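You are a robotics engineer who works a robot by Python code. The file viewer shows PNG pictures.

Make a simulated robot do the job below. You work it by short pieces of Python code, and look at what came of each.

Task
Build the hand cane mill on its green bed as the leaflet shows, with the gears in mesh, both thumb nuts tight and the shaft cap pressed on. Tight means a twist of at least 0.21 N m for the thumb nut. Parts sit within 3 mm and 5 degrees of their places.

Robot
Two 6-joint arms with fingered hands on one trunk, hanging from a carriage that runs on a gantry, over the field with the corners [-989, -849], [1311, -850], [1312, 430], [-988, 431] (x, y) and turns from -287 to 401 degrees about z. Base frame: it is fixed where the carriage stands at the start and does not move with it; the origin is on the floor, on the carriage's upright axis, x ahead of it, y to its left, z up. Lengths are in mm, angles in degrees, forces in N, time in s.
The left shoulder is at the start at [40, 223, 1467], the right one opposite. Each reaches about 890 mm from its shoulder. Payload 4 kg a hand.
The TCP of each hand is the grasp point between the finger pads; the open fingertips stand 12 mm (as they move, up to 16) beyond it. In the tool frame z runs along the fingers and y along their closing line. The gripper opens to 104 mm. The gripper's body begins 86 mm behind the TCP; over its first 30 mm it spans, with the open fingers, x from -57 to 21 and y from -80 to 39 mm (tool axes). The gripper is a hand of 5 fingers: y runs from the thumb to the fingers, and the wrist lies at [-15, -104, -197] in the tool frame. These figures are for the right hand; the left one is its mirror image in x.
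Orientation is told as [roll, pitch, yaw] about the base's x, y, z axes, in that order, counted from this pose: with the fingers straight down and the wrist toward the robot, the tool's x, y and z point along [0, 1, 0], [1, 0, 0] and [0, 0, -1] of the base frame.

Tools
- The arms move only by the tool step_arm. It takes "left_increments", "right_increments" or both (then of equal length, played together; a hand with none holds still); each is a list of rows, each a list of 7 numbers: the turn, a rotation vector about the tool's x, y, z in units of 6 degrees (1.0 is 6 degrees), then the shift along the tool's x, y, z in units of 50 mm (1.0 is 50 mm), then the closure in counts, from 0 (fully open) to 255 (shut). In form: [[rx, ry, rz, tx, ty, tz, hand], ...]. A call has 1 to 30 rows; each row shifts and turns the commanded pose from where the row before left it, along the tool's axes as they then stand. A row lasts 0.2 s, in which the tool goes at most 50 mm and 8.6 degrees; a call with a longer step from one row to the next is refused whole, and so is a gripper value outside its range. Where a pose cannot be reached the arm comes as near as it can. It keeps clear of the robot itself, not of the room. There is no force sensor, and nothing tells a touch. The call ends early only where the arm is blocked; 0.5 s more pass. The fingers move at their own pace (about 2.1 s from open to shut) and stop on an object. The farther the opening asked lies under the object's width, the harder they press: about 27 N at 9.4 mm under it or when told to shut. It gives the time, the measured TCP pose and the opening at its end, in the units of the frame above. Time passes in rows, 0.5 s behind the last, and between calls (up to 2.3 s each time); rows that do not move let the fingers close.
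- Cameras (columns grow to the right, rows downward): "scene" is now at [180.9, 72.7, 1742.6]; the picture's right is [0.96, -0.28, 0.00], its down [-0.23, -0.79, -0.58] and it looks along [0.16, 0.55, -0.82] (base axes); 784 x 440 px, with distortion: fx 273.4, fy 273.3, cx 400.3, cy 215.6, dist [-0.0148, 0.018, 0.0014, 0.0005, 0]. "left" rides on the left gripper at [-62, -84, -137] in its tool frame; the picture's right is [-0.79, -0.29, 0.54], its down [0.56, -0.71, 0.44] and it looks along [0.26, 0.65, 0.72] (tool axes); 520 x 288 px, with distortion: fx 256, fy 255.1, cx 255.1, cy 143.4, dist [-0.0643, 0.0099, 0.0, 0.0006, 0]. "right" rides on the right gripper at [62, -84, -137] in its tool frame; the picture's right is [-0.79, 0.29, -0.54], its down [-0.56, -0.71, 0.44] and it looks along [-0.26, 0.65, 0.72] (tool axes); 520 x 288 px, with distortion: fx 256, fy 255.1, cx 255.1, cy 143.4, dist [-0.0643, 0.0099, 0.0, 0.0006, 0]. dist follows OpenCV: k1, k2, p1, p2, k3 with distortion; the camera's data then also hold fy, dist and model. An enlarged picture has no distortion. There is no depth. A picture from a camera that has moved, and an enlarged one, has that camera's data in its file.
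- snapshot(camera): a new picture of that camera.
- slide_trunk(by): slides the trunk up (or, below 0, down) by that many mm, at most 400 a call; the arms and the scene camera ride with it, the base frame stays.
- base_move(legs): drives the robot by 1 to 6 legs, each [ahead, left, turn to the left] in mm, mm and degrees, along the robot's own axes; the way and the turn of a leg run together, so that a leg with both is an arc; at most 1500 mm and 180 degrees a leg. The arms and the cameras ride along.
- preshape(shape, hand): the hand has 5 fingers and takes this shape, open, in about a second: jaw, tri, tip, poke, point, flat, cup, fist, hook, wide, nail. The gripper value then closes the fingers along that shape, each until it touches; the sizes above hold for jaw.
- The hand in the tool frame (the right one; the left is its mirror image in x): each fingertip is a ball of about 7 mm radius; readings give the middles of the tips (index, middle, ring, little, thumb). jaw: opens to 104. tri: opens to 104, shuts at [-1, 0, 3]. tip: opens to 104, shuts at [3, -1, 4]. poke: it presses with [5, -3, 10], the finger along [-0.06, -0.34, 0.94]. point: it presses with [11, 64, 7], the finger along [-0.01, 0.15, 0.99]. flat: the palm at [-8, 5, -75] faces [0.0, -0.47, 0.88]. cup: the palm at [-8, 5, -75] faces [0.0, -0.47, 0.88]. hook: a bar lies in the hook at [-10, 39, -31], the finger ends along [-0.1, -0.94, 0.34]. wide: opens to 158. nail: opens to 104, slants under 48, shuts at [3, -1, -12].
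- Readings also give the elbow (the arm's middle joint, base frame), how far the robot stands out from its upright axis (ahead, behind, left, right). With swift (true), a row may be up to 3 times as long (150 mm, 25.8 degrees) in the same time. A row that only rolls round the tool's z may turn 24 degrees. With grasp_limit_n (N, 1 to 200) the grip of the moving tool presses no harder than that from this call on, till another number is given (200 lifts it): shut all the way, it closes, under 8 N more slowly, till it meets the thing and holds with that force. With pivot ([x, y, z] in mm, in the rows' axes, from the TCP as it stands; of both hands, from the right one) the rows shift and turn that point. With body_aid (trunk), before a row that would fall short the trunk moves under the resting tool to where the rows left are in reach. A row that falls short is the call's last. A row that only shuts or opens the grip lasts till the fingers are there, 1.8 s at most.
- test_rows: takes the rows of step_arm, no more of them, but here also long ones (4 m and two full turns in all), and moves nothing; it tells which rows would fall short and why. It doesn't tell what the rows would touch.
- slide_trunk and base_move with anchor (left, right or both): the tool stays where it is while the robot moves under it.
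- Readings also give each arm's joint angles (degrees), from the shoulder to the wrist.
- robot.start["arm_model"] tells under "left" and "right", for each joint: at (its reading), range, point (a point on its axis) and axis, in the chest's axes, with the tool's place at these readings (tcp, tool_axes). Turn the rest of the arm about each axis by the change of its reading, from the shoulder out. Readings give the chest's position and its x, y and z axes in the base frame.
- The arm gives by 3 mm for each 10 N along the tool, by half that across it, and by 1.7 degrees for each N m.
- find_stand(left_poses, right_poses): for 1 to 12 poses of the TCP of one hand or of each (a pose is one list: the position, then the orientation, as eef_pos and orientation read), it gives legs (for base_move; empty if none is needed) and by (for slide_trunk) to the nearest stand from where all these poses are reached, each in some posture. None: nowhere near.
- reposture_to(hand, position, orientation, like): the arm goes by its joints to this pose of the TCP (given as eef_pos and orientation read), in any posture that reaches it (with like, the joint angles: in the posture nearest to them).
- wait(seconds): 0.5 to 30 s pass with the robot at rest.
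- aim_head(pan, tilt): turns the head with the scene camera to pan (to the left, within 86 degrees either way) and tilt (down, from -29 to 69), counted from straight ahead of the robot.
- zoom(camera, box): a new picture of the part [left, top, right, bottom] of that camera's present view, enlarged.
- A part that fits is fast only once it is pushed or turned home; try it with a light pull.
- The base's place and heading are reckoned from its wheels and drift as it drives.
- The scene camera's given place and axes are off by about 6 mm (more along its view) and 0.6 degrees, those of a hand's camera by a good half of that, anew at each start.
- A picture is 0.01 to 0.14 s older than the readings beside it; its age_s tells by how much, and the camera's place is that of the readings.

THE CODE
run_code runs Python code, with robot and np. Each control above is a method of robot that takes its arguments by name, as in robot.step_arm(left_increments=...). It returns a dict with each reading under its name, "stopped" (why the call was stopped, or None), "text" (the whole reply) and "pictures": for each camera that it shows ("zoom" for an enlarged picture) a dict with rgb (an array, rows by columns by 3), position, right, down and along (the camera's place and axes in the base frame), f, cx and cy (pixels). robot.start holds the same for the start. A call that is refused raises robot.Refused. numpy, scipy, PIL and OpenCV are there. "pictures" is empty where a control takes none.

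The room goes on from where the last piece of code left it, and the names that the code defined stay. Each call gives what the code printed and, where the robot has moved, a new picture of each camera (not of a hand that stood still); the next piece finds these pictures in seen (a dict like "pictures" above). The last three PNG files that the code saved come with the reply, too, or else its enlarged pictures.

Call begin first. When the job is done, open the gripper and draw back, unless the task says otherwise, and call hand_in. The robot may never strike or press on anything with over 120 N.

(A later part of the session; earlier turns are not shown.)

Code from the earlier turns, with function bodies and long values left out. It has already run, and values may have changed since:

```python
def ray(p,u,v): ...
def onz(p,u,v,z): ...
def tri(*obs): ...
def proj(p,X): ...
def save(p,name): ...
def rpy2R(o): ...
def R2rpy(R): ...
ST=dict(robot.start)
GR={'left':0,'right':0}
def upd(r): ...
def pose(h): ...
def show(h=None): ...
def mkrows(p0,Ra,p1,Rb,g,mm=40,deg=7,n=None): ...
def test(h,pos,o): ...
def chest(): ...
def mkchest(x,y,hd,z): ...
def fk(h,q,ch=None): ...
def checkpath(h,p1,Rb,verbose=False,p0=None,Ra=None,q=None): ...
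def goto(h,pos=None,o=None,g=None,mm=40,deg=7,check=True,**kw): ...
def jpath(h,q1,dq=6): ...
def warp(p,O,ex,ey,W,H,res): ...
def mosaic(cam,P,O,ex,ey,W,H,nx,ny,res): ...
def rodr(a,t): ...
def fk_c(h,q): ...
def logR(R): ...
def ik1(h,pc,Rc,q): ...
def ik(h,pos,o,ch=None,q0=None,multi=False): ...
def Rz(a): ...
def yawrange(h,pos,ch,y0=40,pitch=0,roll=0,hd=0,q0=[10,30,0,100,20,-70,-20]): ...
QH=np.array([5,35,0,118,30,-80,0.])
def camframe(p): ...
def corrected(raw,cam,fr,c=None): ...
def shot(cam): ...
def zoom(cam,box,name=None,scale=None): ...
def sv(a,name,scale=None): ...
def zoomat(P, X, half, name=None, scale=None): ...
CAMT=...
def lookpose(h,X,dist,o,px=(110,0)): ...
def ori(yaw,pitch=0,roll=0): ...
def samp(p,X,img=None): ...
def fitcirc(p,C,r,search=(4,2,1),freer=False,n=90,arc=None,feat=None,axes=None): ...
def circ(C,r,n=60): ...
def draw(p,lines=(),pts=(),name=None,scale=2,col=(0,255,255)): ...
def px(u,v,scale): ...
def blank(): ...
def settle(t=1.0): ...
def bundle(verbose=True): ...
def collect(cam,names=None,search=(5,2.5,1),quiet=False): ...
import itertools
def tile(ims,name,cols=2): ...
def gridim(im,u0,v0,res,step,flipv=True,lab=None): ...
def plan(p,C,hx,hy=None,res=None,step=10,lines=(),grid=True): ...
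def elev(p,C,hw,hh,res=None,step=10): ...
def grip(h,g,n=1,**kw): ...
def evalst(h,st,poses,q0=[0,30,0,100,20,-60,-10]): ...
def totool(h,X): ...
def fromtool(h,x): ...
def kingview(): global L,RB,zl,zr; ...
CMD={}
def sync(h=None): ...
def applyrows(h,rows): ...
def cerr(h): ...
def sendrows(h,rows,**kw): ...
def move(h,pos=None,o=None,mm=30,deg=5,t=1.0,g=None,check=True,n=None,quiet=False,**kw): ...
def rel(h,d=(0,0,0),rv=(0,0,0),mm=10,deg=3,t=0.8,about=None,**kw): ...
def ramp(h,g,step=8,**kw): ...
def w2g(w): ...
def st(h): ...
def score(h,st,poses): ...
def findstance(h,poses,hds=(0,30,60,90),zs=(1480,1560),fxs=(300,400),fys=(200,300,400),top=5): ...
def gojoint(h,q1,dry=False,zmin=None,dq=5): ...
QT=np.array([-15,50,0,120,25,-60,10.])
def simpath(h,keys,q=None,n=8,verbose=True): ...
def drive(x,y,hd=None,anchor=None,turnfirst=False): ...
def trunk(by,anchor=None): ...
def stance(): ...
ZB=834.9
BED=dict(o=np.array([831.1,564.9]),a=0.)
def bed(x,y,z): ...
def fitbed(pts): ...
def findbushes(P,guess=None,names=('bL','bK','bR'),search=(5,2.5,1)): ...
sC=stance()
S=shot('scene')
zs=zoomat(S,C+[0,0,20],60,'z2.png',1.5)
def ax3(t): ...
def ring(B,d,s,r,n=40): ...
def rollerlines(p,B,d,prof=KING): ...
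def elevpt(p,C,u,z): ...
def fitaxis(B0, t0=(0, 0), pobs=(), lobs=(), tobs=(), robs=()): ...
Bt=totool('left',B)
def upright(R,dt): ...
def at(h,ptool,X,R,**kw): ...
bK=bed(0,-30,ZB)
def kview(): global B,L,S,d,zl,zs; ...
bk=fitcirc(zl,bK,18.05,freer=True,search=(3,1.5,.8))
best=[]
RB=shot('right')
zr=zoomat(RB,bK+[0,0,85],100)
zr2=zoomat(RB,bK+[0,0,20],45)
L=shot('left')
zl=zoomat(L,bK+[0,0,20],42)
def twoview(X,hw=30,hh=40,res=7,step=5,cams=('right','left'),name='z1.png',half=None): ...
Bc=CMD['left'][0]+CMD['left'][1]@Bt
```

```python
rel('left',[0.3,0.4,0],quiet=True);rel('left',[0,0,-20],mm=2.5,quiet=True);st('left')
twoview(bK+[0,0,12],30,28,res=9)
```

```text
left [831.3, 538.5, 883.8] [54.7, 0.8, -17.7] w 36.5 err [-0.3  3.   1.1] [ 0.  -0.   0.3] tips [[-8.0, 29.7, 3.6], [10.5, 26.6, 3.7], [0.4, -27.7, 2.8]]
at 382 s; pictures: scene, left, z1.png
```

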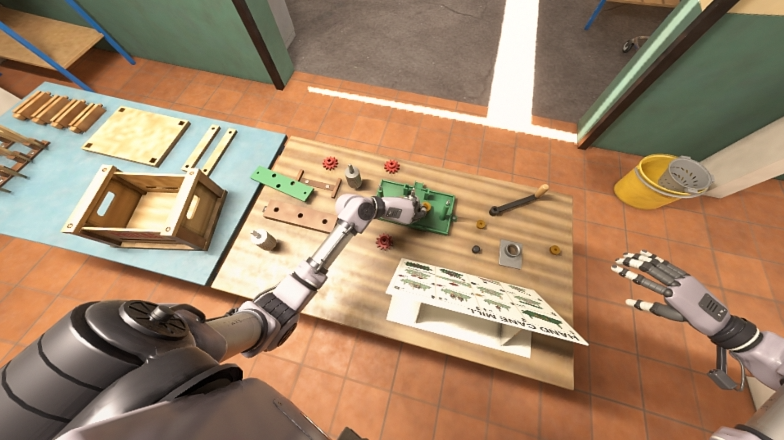

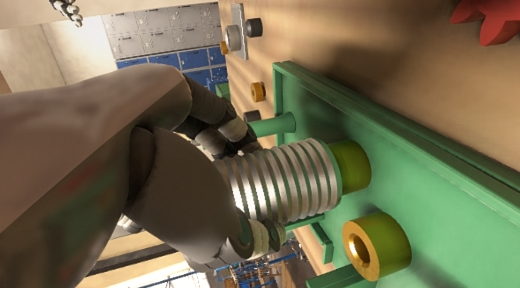

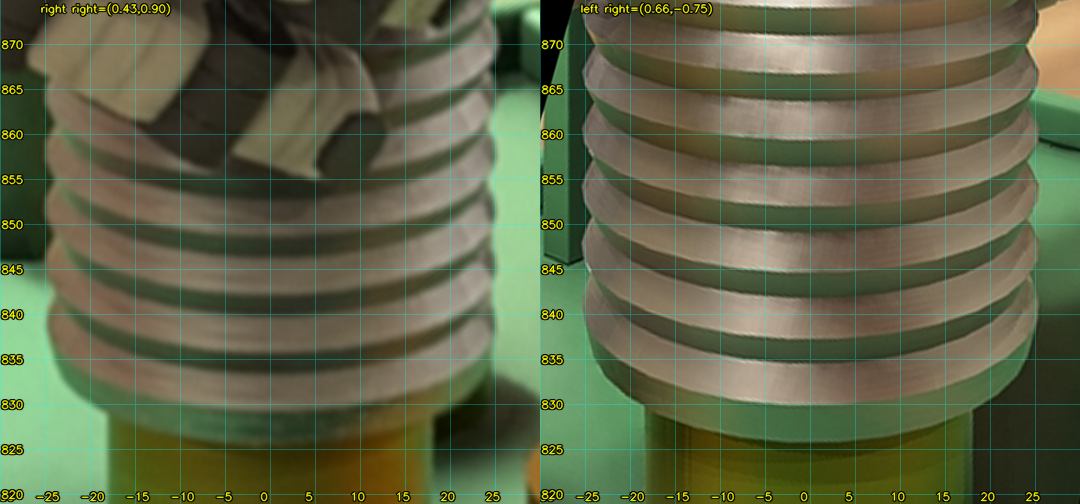

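```python
print(ST['left_fingertips'])
rel('left',[0,0,-1],quiet=True,t=0)
Rl=CMD['left'][1];back=-Rl[:,2].copy();back[2]=0;back/=np.linalg.norm(back)
ramp('left',w2g(44),12);print(ST['left_width'],ST['left_fingertips'])
rel('left',back*4,g=w2g(54),n=3,quiet=True,t=0);rel('left',back*8,g=w2g(72),n=4,quiet=True);print(ST['left_width'],ST['left_fingertips'])
rel('left',back*60+[0,0,15],mm=8,quiet=True);st('left')
twoview(bK+[0,0,75],45,95,res=3.6,step=10)
```

```text
[[-8.0, 29.7, 3.6], [10.5, 26.6, 3.7], [26.2, -5.4, -65.2], [43.0, -6.9, -70.9], [0.4, -27.7, 2.8]]
44.0 [[-8.0, 31.5, 4.0], [10.4, 29.1, 4.2], [25.9, -7.2, -62.2], [41.8, -8.4, -67.5], [-0.1, -28.9, 2.2]]
71.9 [[-8.7, 43.4, 3.8], [9.6, 43.0, 4.5], [25.3, -6.9, -55.8], [41.8, -9.6, -62.0], [1.8, -44.2, 2.5]]
left [810.0, 468.8, 898.3] [54.6, 0.9, -17.7] w 71.9 err [-0.   1.9  1.6] [-0.   0.1  0.3] tips [[-8.7, 43.4, 3.8], [9.6, 43.0, 4.5], [1.8, -44.2, 2.5]]
at 392 s; pictures: scene, left, z1.png
```

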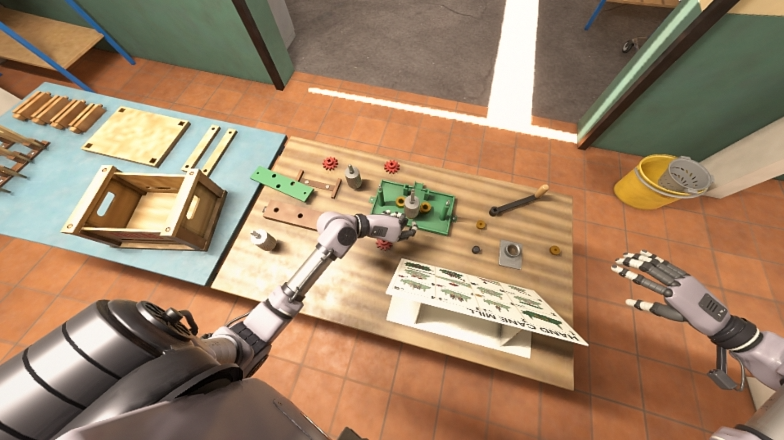

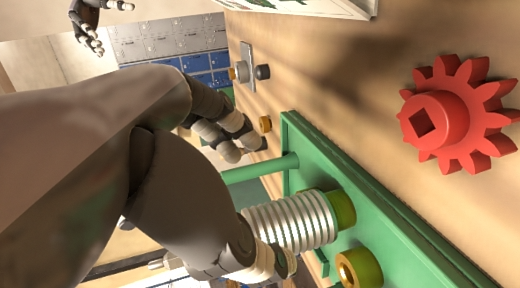

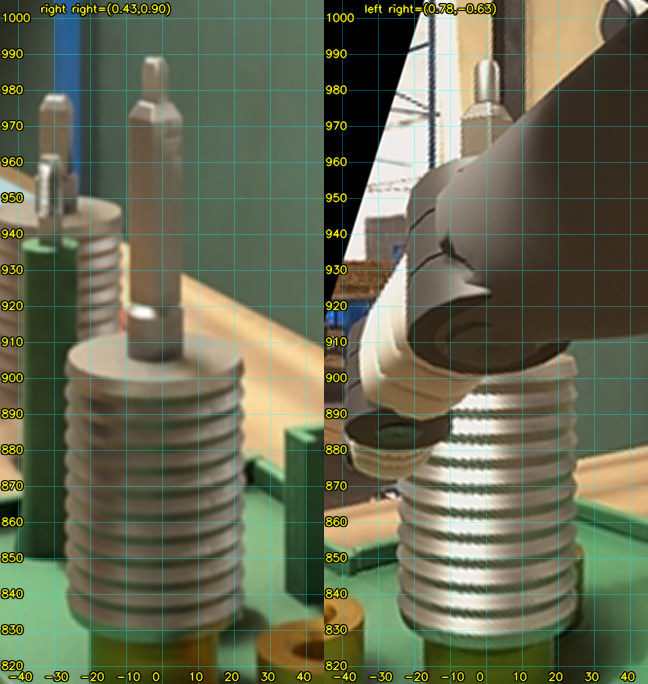

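```python
simpath('left',[(sC,*CMD['left']),(sC,[720,390,960],ori(-15,0,40)),(sC,[660,420,990],ori(20,0,0))]);
move('left',[720,390,960],ori(-15,0,40),mm=20,deg=4,quiet=True)
gojoint('right',QT,zmin=990)
trunk(150)
move('left',[680,400,1000],ori(30,0,0),mm=20,deg=4,quiet=True);st('left')
L=shot('left');S=shot('scene')
g1=onz(S,*proj(S,[760,402,820])[0],820)
zl=zoomat(L,[760,402,815],42);zs=zoomat(S,[760,402,815],42)
tile([plan(zl,[760,402,812],38,step=5),plan(zs,[760,402,812],38,step=5)],'z1.png')
```

```text
seg mg 12.6 sv 58 e 0 dq 5 [-29.  35.   0. 131.  53. -49. -84.] elb [ 431.   26. 1136.] wr [ 589.  306. 1121.]
seg mg 12.4 sv 47 e 0 dq 9 [-17.  55.   0. 125.  66. -60. -25.] elb [ 380.  130. 1198.] wr [ 557.  398. 1187.]
Traceback (most recent call last):
  File "code67", line 4, in <module>
    gojoint('right',QT,zmin=990)
    ~~~~~~~^^^^^^^^^^^^^^^^^^^^^
  File "code50", line 8, in gojoint
    if zmin is not None and zs<zmin: raise RuntimeError(f'too low {zs}')
                                     ^^^^^^^^^^^^^^^^^^^^^^^^^^^^^^^^^^^
RuntimeError: too low 947.59795523152
at 395 s; pictures: scene, left
```

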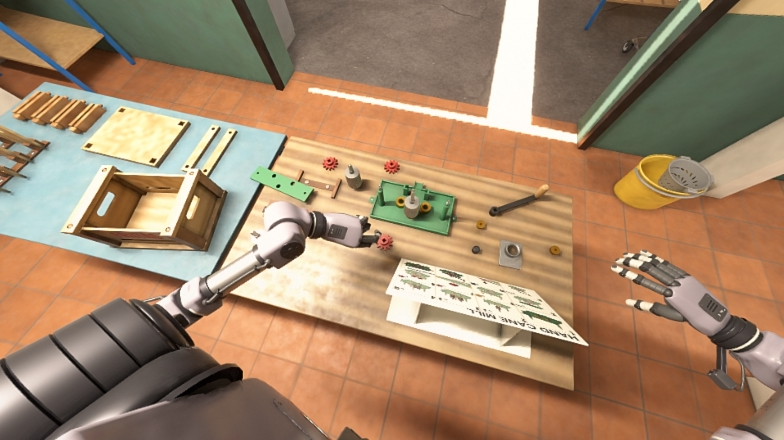

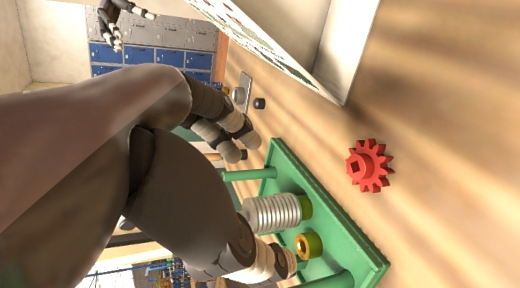

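```python
trunk(160)
gojoint('right',QT,zmin=1090)
move('left',[690,430,1000],ori(20,10,0),mm=20,deg=4,quiet=True);st('left')
L=shot('left');S=shot('scene')
G1=np.array([775,410,812.])
zl=zoomat(L,G1,48);zs=zoomat(S,G1,42)
tile([plan(zl,G1,42,step=5,res=8),plan(zs,G1,42,step=5,res=8)],'z1.png')
```

```text
left [689.5, 428.5, 999.7] [0.1, 9.8, 20.3] w 71.9 err [-0.5 -1.5 -0.3] [ 0.2 -0.2  0.3] tips [[-8.7, 43.4, 3.8], [9.6, 43.0, 4.5], [1.8, -44.2, 2.5]]
at 410 s; pictures: scene, right, left, z1.png
```

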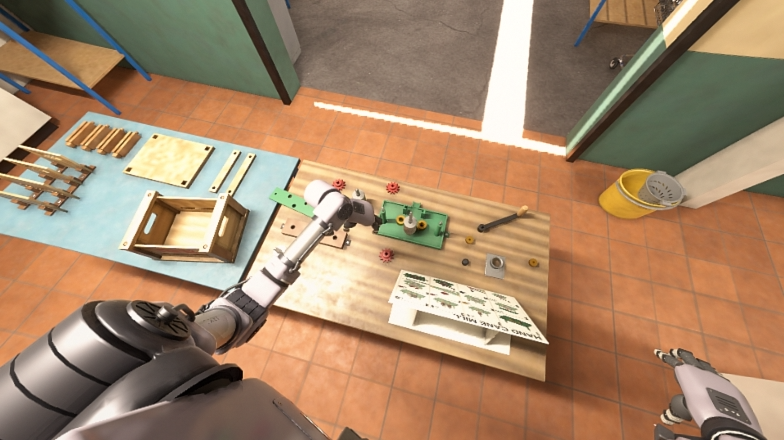

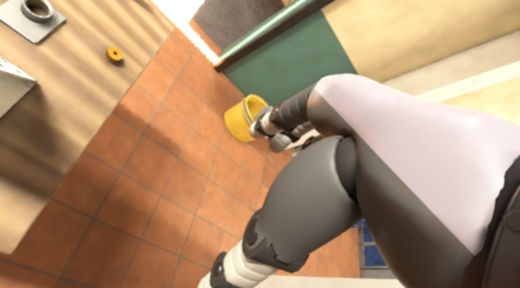

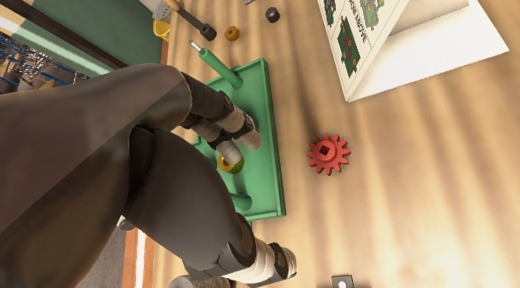

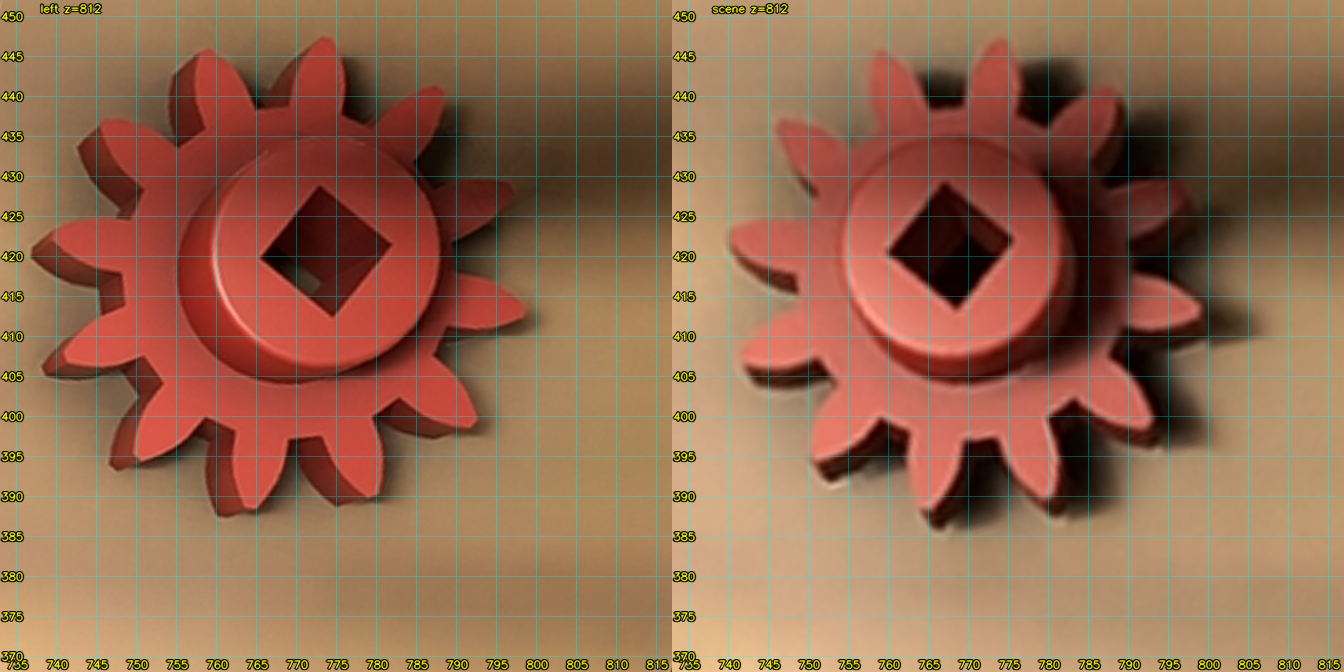

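```python
move('left',[620,430,1150],ori(50,0,0),mm=25,deg=5,quiet=True)
for stn in [(950,220,80,1560),(1000,200,90,1560),(950,180,80,1540),(900,200,70,1560)]:
    print(stn,[evalst('left',stn,[([615,610,880],ori(y)),([615,610,1020],ori(y))]) for y in(20,60,100)],evalst('left',stn,[([788,566,894],ori(55)),([788,566,1040],ori(55))]))
trunk(60)
drive(1000,200,90)
trunk(1560-ST['chest position'][2]);show()
S=shot('scene')
```

```text
(950, 220, 80, 1560) [['51/68', '40/71'], ['47/54', '31/69'], ['35/48', '31/90']] ['22/78', '18/79']
(1000, 200, 90, 1560) [['43/41', '35/87'], ['44/61', '42/78'], ['34/56', '39/92']] ['23/82', '23/83']
(950, 180, 80, 1540) [['51/68', '43/77'], ['47/59', '33/72'], ['36/59', '32/91']] ['23/83', '19/78']
(900, 200, 70, 1560) [['50/62', '31/52'], ['41/48', '25/71'], ['35/44', '29/84']] ['21/74', '18/81']
base [994.1, 201.5, 90.7] chest [993.1, 202.2, 1620.0]
left [607.7, 573.6, 1148.8] [0.0, -0.5, 70.8] w 71.9 q [-31.9, 62.0, 0.0, 127.5, 37.8, -43.7, 19.3] elb [469.2, 177.2, 1407.9]
right [1450.8, 646.8, 1178.2] [-17.1, -1.2, 103.0] w 103.9 q [-15.2, 50.0, 0.0, 120.2, 24.7, -59.9, 10.0] elb [1478.9, 218.7, 1338.2]
base [994.1, 201.5, 90.7] chest [993.1, 201.6, 1560.4] t 422.0
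at 422 s; pictures: scene, right, left
```

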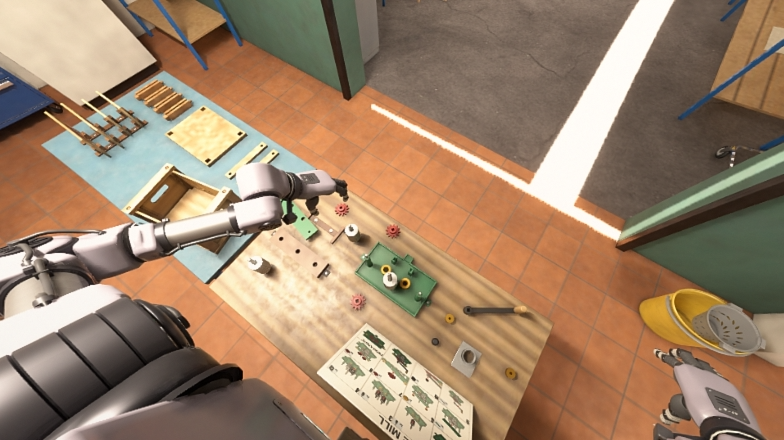

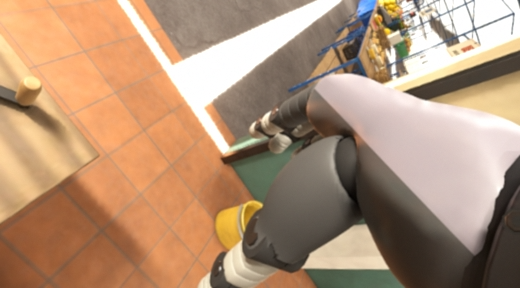

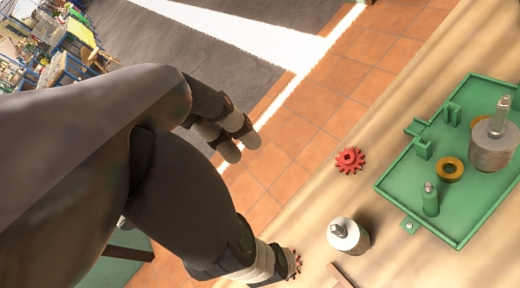

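```python
b=findbushes(S,{k:onz(S,*uv,ZB) for k,uv in dict(bL=(386,269),bR=(405.5,283)).items()},names=('bL','bR'))
if len(b)==2: BED['o'],BED['a']=fitbed(b)
print(BED)
L=shot('left');XB,e=tri((S,352,231),(L,343,234));print(XB,e)
XB=onz(S,351.5,231,891)
s=ik('right',[1100,640,1030],ori(178,-32,0),q0=[10,10,0,90,70,-80,-60]);print(s['mg'],s['elb'])
gojoint('right',s['q'],zmin=1000)
move('left',[XB[0],XB[1],1010],ori(60),mm=20);st('left')
L=shot('left');zl=zoomat(L,XB+[0,0,15],40);c=fitcirc(zl,XB,24,freer=True,search=(6,3,1));print(c)
RB=shot('right');zr=zoomat(RB,[c[0][0],c[0][1],880],80)
tile([plan(zl,[c[0][0],c[0][1],904],20,step=5),plan(zl,[c[0][0],c[0][1],930],20,step=5),elev(zr,[c[0][0],c[0][1],875],40,75,res=3.5)],'z1.png',3)
```

```text
bL [788.8 564.9 834.9] 18.05 0.82
bR [874.1 565.  834.9] 18.03 0.93
{'o': array([831.4, 564.9]), 'a': np.float64(0.09729652216784124)}
[607.3 602.8 878.5] [0.9 0.9]
26.0 [1261.2  340.5 1232. ]
left [611.4, 597.4, 1010.2] [-0.2, -0.1, 60.0] w 71.9 err [ 0.6 -0.9  0.2] [-0.  -0.2 -0. ] tips [[-8.7, 43.4, 3.8], [9.6, 43.0, 4.5], [1.8, -44.2, 2.5]]
(array([607.5, 601.4, 891. ]), np.float64(23.903713360774923), 0.6888888888888889)
at 430 s; pictures: scene, right, left, z1.png
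```

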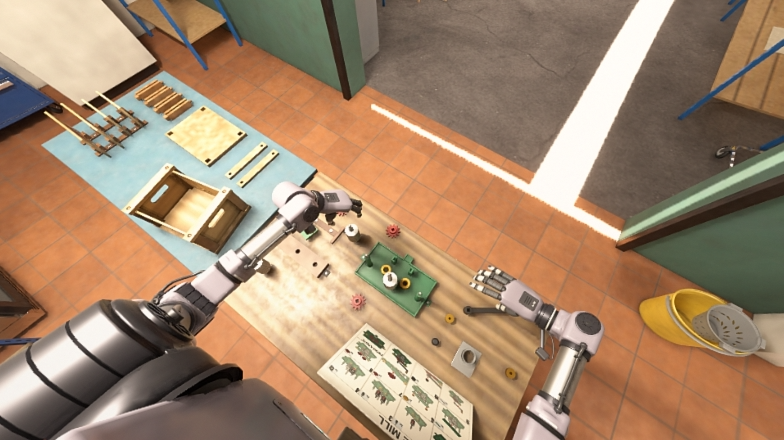

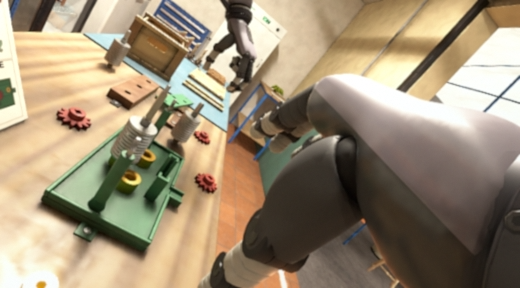

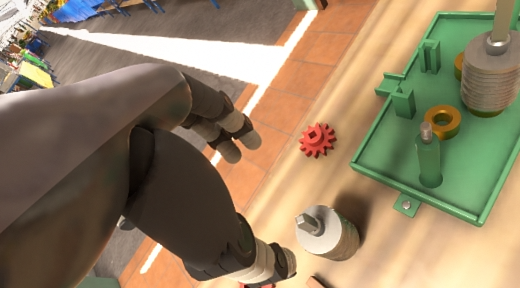

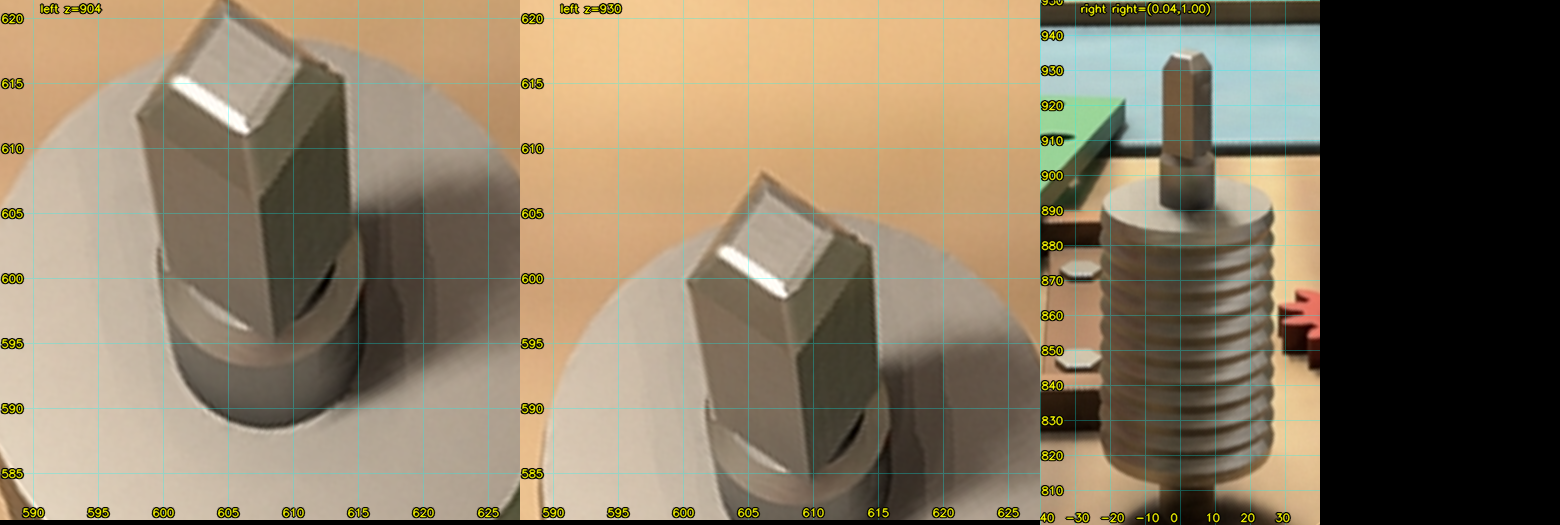

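```python
XB=np.array([606.9,602.3,876.]);Rg=ori(15.8);Pg=XB-Rg@[0.8,0,3.5]
move('left',Pg+[0,0,110],Rg,mm=20);grip('left',w2g(76),2);move('left',Pg+[0,0,45],Rg,mm=10);st('left')
L=shot('left');zl=zoomat(L,XB+[0,0,25],40);c=fitcirc(zl,XB+[0,0,15],24,freer=True,search=(3,1.5,.8));print(c,totool('left',c[0]))
RB=shot('right');zr=zoomat(RB,XB+[0,0,30],80)
tile([plan(zl,XB+[0,0,15],35,step=5,lines=[circ(c[0],c[1])]),elev(zr,XB+[0,0,25],60,75,res=3.5)],'z1.png',3)
```

```text
left [607.8, 601.5, 922.6] [0.0, 0.2, 15.9] w 75.8 err [ 0.7 -0.  -1.9] [-0.1  0.2  0.1] tips [[-10.4, 43.9, 3.2], [10.0, 44.9, 3.5], [0.5, -46.2, 3.0]]
(array([605.5, 601.5, 891. ]), np.float64(23.897795741833693), 0.8555555555555555) [ 0.7 -2.1 31.6]
at 437 s; pictures: scene, left, z1.png
```

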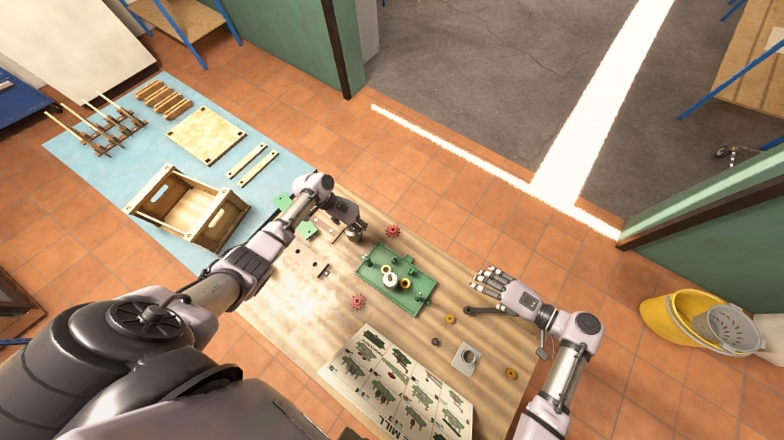

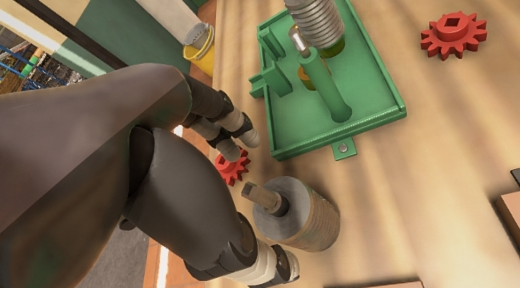

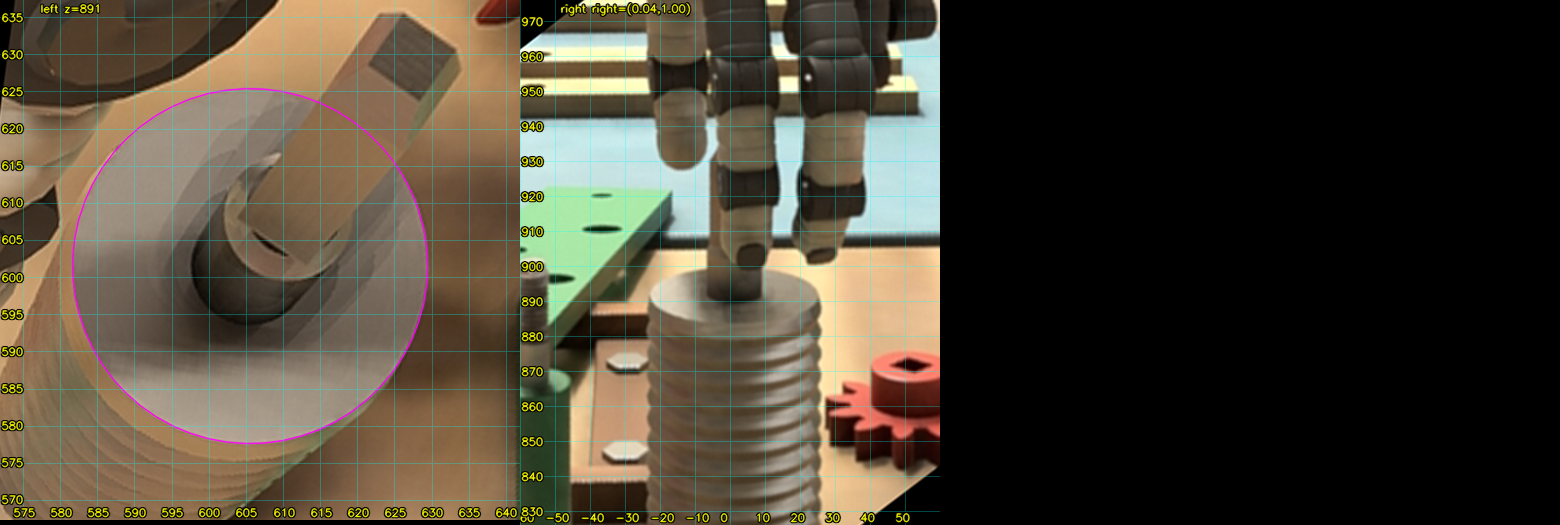

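```python
Pg=Pg+Rg@[0.8,-1,0]
move('left',Pg+[0,0,40],Rg,mm=5,t=0);move('left',Pg,Rg,mm=6);st('left')
ramp('left',w2g(56),10);ramp('left',w2g(42),4);st('left');grip('left',255,4);settle(.5);st('left')
twoview(XB+[0,0,-5],45,75,res=3.5,step=10,cams=('right',),name='z2.png')
rel('left',[0,0,15],mm=4);st('left')
twoview(XB+[0,0,-5],45,75,res=3.5,step=10)
```

```text
left [606.6, 600.1, 878.4] [0.0, 0.2, 15.9] w 75.8 err [ 0.7 -1.9 -1.1] [-0.1  0.2  0.1] tips [[-10.4, 43.9, 3.2], [10.0, 44.9, 3.5], [0.5, -46.2, 3.0]]
left [606.9, 600.2, 878.2] [0.0, 0.2, 15.9] w 43.9 err [ 1.  -1.8 -1.3] [-0.1  0.2  0.1] tips [[-8.5, 29.2, 3.8], [9.4, 29.3, 4.2], [0.0, -29.0, 2.7]]
left [606.9, 601.5, 878.5] [0.0, 0.2, 15.9] w 38.1 err [ 1.  -0.5 -1. ] [-0.1  0.2  0.1] tips [[-8.5, 29.2, 3.8], [10.6, 29.0, 4.4], [1.0, -26.7, 3.3]]
left [606.8, 601.2, 895.1] [0.0, 0.2, 15.9] w 36.8 err [ 0.9 -0.8  0.6] [-0.1  0.2  0.1] tips [[-8.5, 29.2, 3.8], [10.6, 29.0, 4.4], [1.0, -27.4, 2.7]]
at 451 s; pictures: scene, left, z2.png, z1.png
```

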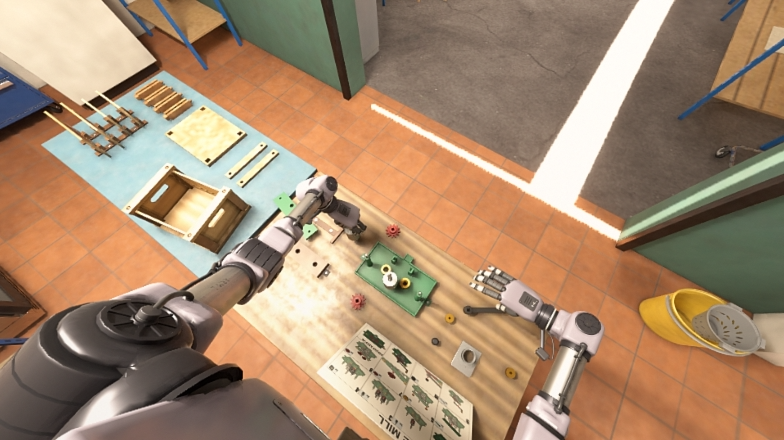

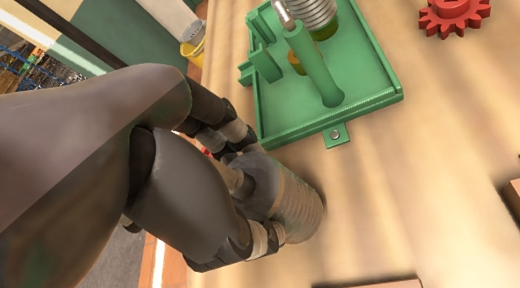

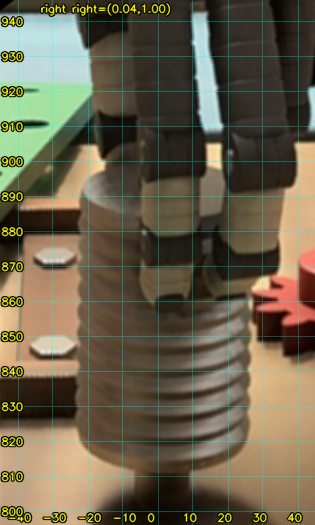

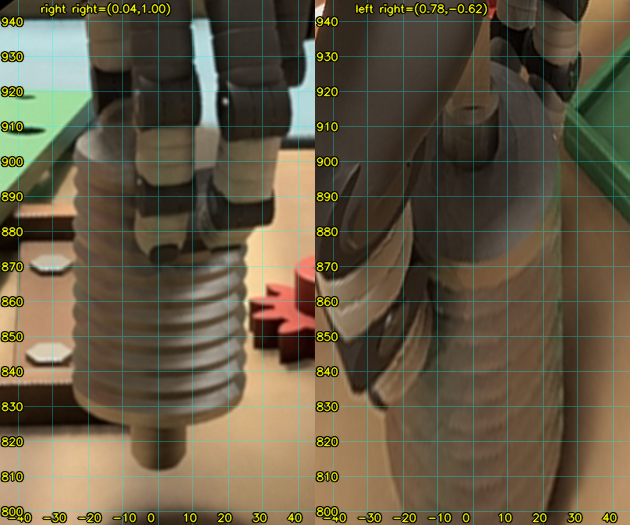

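```python
bL=bed(-42.7,0,ZB);bR=bed(42.7,0,ZB);bK=bed(0,-30,ZB)
move('left',Pg+[0,0,165],Rg,mm=15,t=0)
R1=ori(55);St=np.array([0.8,0,77.5])
away=(bL-bK)/np.linalg.norm(bL-bK)
at('left',St,bL+away*6+[0,0,130],R1,mm=15,deg=4,t=0.3);at('left',St,bL+away*6+[0,0,80],R1,mm=10);st('left')
twoview(bL+[0,0,100],50,80,res=4,step=10,cams=('right','left','scene'))
```

```text
Traceback (most recent call last):
  File "code73", line 6, in <module>
    at('left',St,bL+away*6+[0,0,130],R1,mm=15,deg=4,t=0.3);at('left',St,bL+away*6+[0,0,80],R1,mm=10);st('left')
    ~~^^^^^^^^^^^^^^^^^^^^^^^^^^^^^^^^^^^^^^^^^^^^^^^^^^^^
  File "code61", line 6, in at
    def at(h,ptool,X,R,**kw): return move(h,np.array(X,float)-R@ptool,R,**kw)
                                     ~~~~^^^^^^^^^^^^^^^^^^^^^^^^^^^^^^^^^^^^
  File "code44", line 30, in move
    if t: settle(t)
          ~~~~~~^^^
  File "code24", line 2, in settle
    def settle(t=1.0): return upd(robot.wait(seconds=t))
                                  ~~~~~~~~~~^^^^^^^^^^^
Refused: 0.3 is not a number from 0.5 to 30
at 456 s; pictures: scene, left
```

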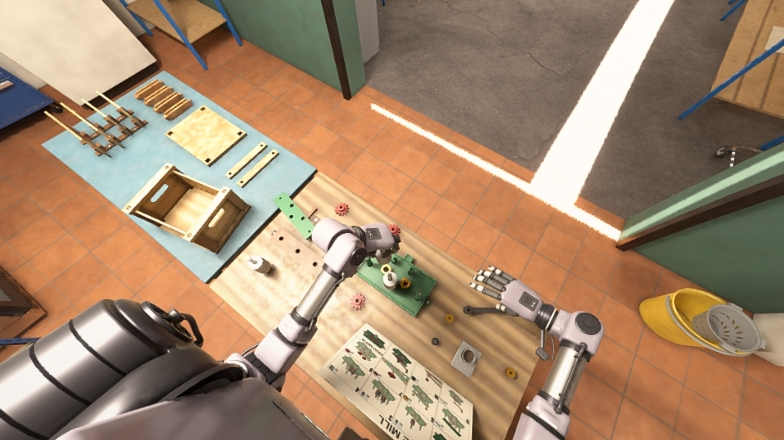

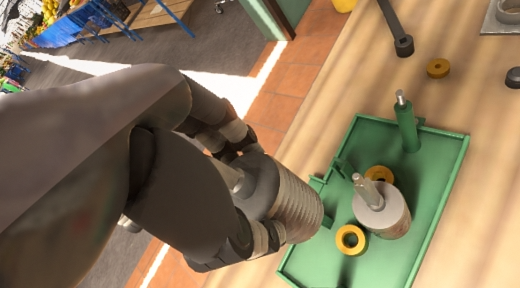

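```python
def settle(t=1.0): return upd(robot.wait(seconds=max(.5,t)))
at('left',St,bL+away*6+[0,0,80],R1,mm=10);st('left')
twoview(bL+[0,0,110],50,80,res=4,step=10,cams=('right','left','scene'))
```

```text
left [784.4, 567.5, 991.1] [0.0, 0.2, 55.1] w 37.0 err [-0.1 -0.4 -1.3] [-0.2  0.1  0.1] tips [[-8.5, 29.2, 3.8], [10.6, 29.0, 4.4], [0.1, -27.7, 3.3]]
at 460 s; pictures: scene, left, z1.png
```

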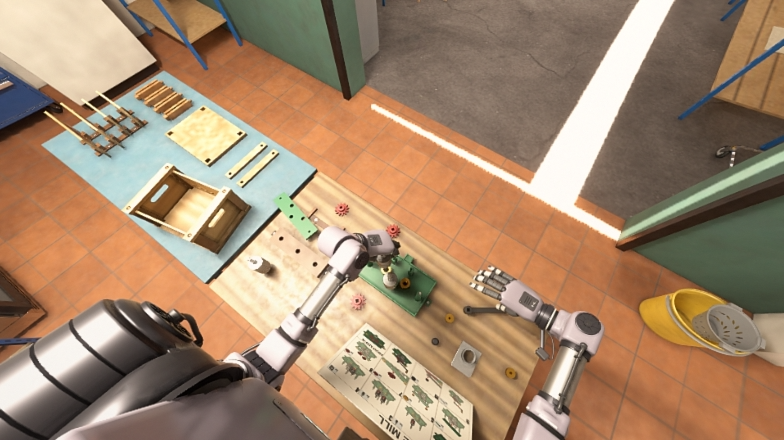

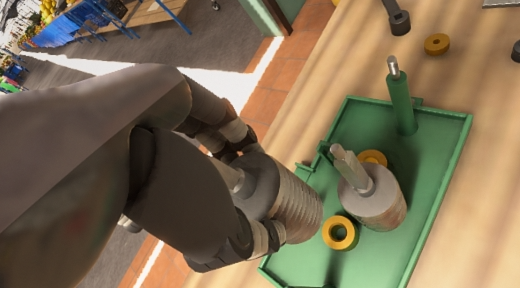

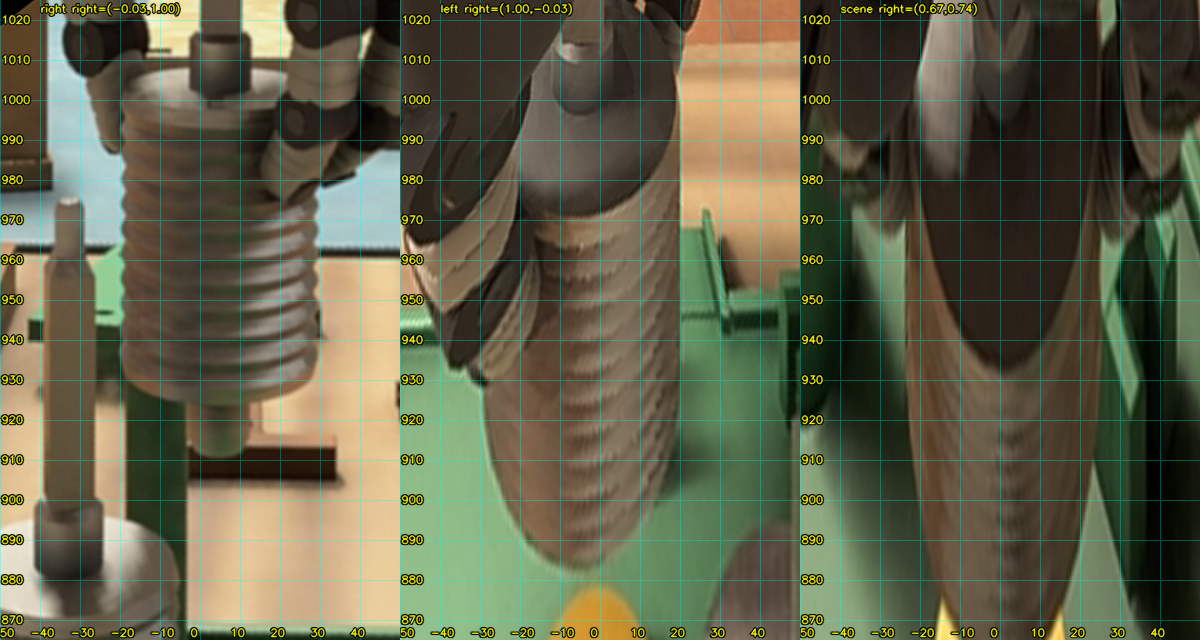

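```python
at('left',St,bL+away*4+[0,0,60],R1,mm=6,t=0);at('left',St,bL+away*4+[0,0,12],R1,mm=8,t=0);at('left',St,bL+[-.4,-1,8],R1,mm=3);st('left')
twoview(bL+[0,0,5],32,40,res=7,step=5,cams=('right','left','scene'))
```

```text
left [790.0, 562.4, 919.0] [-0.1, 0.3, 55.1] w 37.0 err [ 1.  -1.  -1.4] [-0.3  0.1  0.1] tips [[-8.5, 29.2, 3.8], [10.6, 29.0, 4.4], [0.1, -27.7, 3.3]]
at 464 s; pictures: scene, left, z1.png
```

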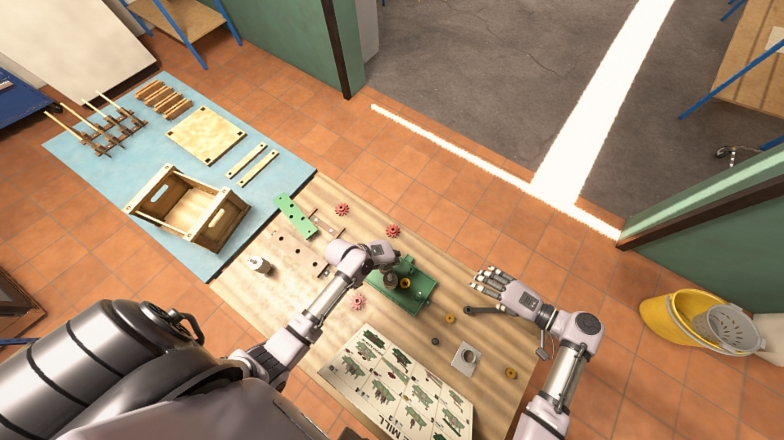

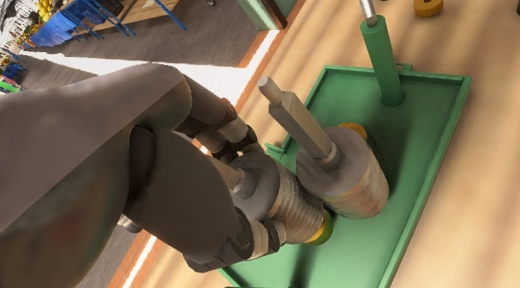

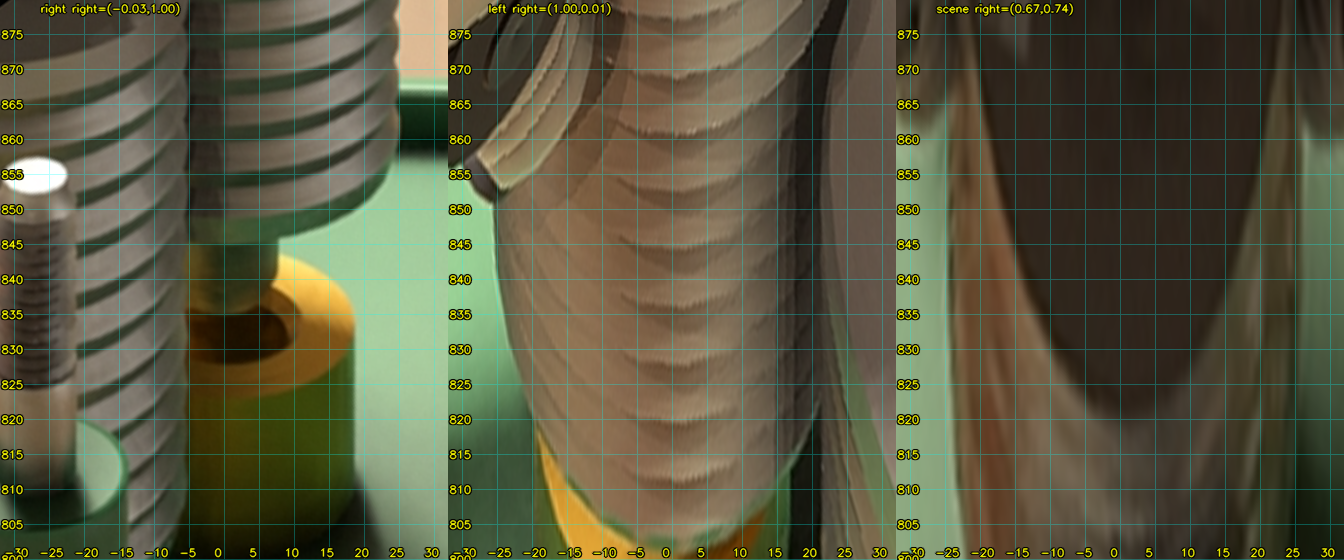

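```python
rel('left',[0,0.3,-24],mm=2.5);st('left')
twoview(bL+[0,0,25],32,55,res=6,step=5,cams=('right',))
```

```text
err left [ 2.7 -1.  -0.1] [-0.3  0.2  0.1]
left [791.7, 562.7, 896.3] [0.0, 0.4, 55.1] w 37.0 err [ 2.7 -1.  -0.1] [-0.3  0.2  0.1] tips [[-8.5, 29.2, 3.8], [10.6, 29.0, 4.4], [0.1, -27.7, 3.3]]
at 467 s; pictures: scene, left, z1.png
```

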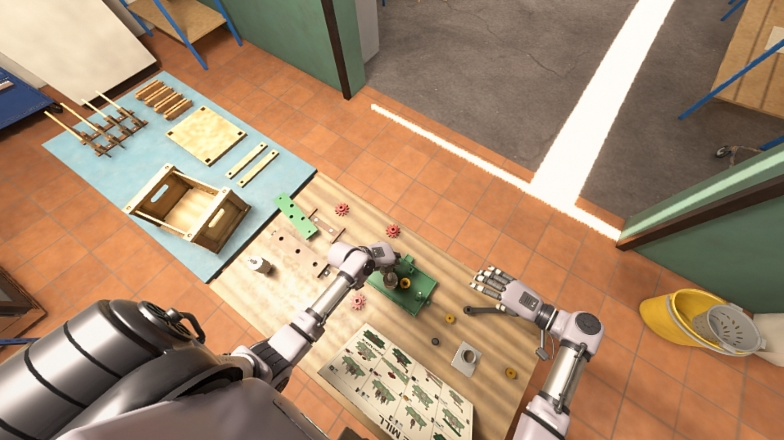

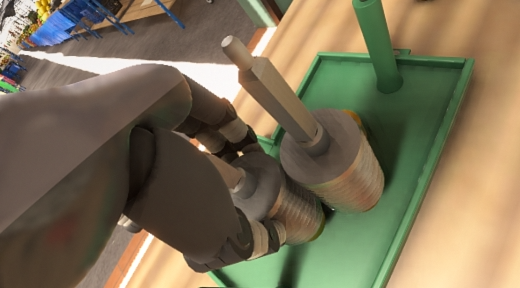

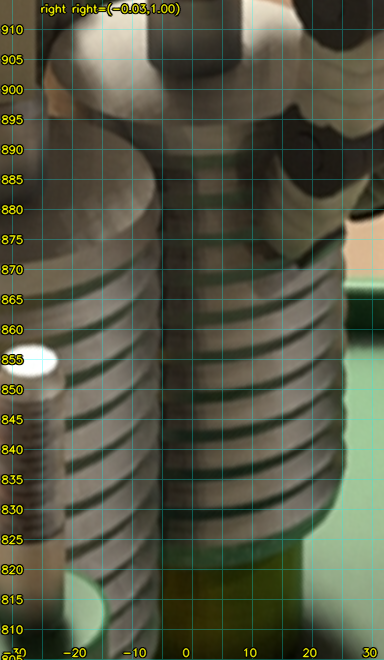

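```python
ramp('left',w2g(68),14);rel('left',[0,0,130],mm=12);st('left')
L=shot('left');S=shot('scene')
zl=zoomat(L,bL+[0,0,100],35);zk=zoomat(L,bK+[0,0,110],45);zs=zoomat(S,bK+[0,0,110],45)
tile([plan(zl,[*bL[:2],945],18,step=5),plan(zk,[*bK[:2],920],18,step=5),plan(zk,[*bK[:2],971],18,step=5)],'z1.png',3)
```

```text
left [790.8, 563.2, 1026.2] [0.0, 0.2, 55.1] w 65.0 err [ 1.8 -0.5 -0.2] [-0.2  0.1  0.1] tips [[-9.1, 41.2, 3.8], [8.9, 41.1, 3.9], [-0.4, -41.0, 3.5]]
at 475 s; pictures: scene, left, z1.png
```

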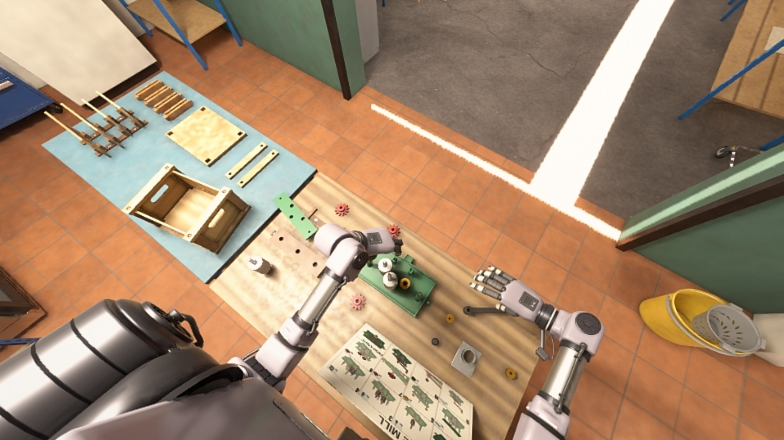

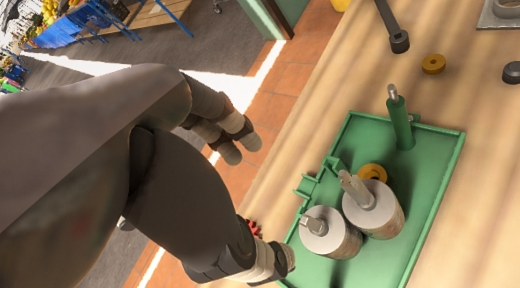

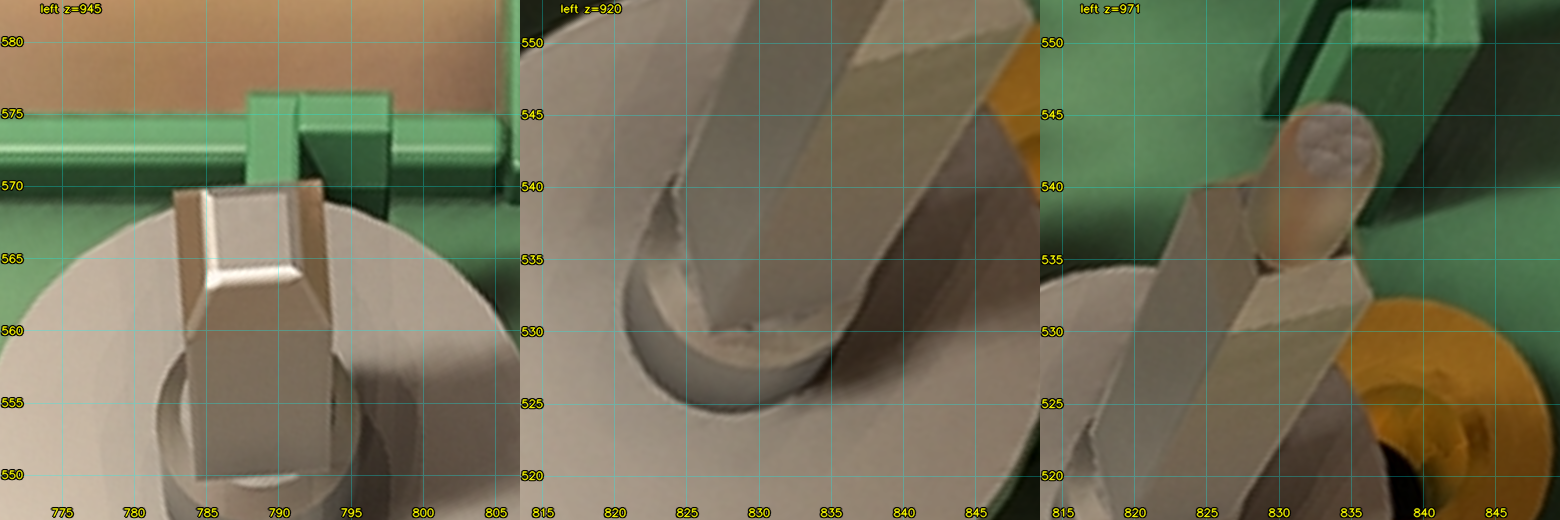

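```python
trunk(60)
gojoint('left',QH,zmin=1080);gojoint('right',QH,zmin=1080)
GR['right']=0;upd(robot.preshape(shape='tri',hand='right'))
show()
drive(150,-20,90)
upd(robot.aim_head(pan=-35,tilt=66));settle()
S=shot('scene')
```

```text
left [585.8, 690.2, 1274.6] [8.7, -0.9, 77.3] w 65.0 q [4.3, 35.4, 0.0, 118.3, 30.4, -79.4, 0.3] elb [571.0, 292.3, 1341.1]
right [1393.1, 699.1, 1279.0] [-9.1, -0.6, 103.6] w 103.9 q [5.5, 34.7, 0.0, 118.0, 29.8, -80.7, -0.3] elb [1410.1, 303.3, 1344.6]
base [994.1, 201.5, 90.7] chest [994.0, 201.5, 1619.6] t 487.0
base [143.2, -12.9, 89.3] chest [145.0, -11.4, 1618.6]
at 496 s; pictures: scene, right, left
```

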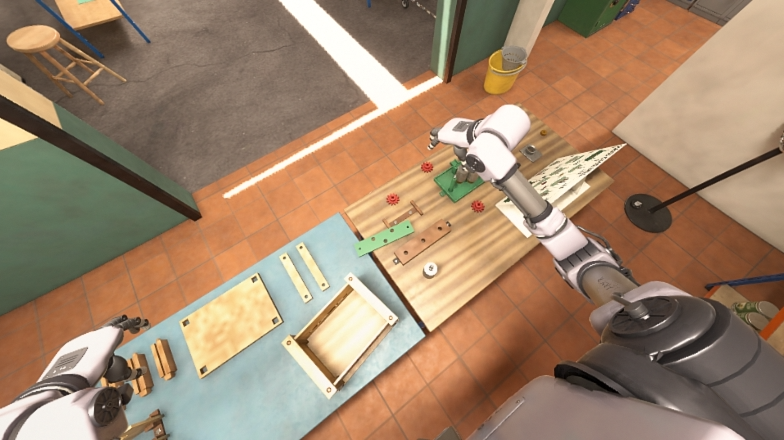

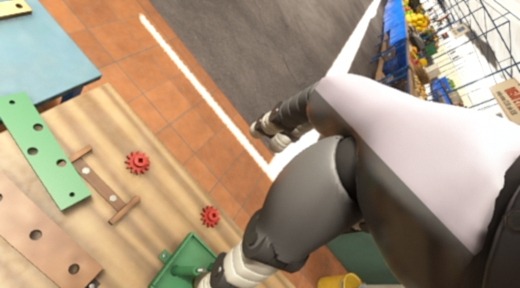

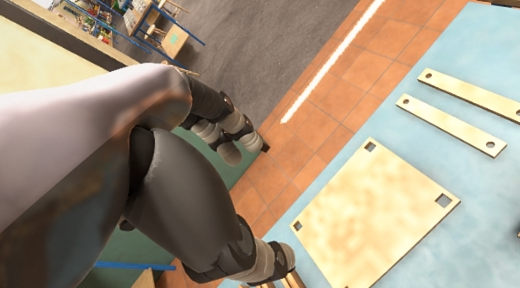

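```python
XA=onz(S,430,268,891);print(XA)
zp=zoomat(S,onz(S,385,238,825),110,'z2.png',1.3)
trunk(-60)
move('right',[XA[0],XA[1],1010],ori(120),mm=25);grip('right',w2g(76),2);settle();st('right')
RB=shot('right');zr=zoomat(RB,XA+[0,0,15],45);c=fitcirc(zr,XA,24,freer=True,search=(7,3,1));print(c)
tile([plan(zr,[c[0][0],c[0][1],891],32,step=5,lines=[circ(c[0],c[1])]),plan(zr,[c[0][0],c[0][1],930],20,step=5)],'z1.png',3)
```

```text
[408.4 316.5 891. ]
err right [-2.8  0.9  0.1] [-0.1 -0.3 -0.3]
right [405.6, 317.4, 1010.1] [-0.2, 0.2, 119.7] w 79.0 err [-2.8  0.9  0.1] [-0.1 -0.3 -0.3] tips [[9.5, 44.6, 3.8], [-10.4, 44.7, 4.0], [0.4, -46.3, 3.2]]
(array([408.7, 314.1, 891. ]), np.float64(24.084953180436035), 0.9111111111111111)
at 505 s; pictures: scene, right, left, z2.png, z1.png
```

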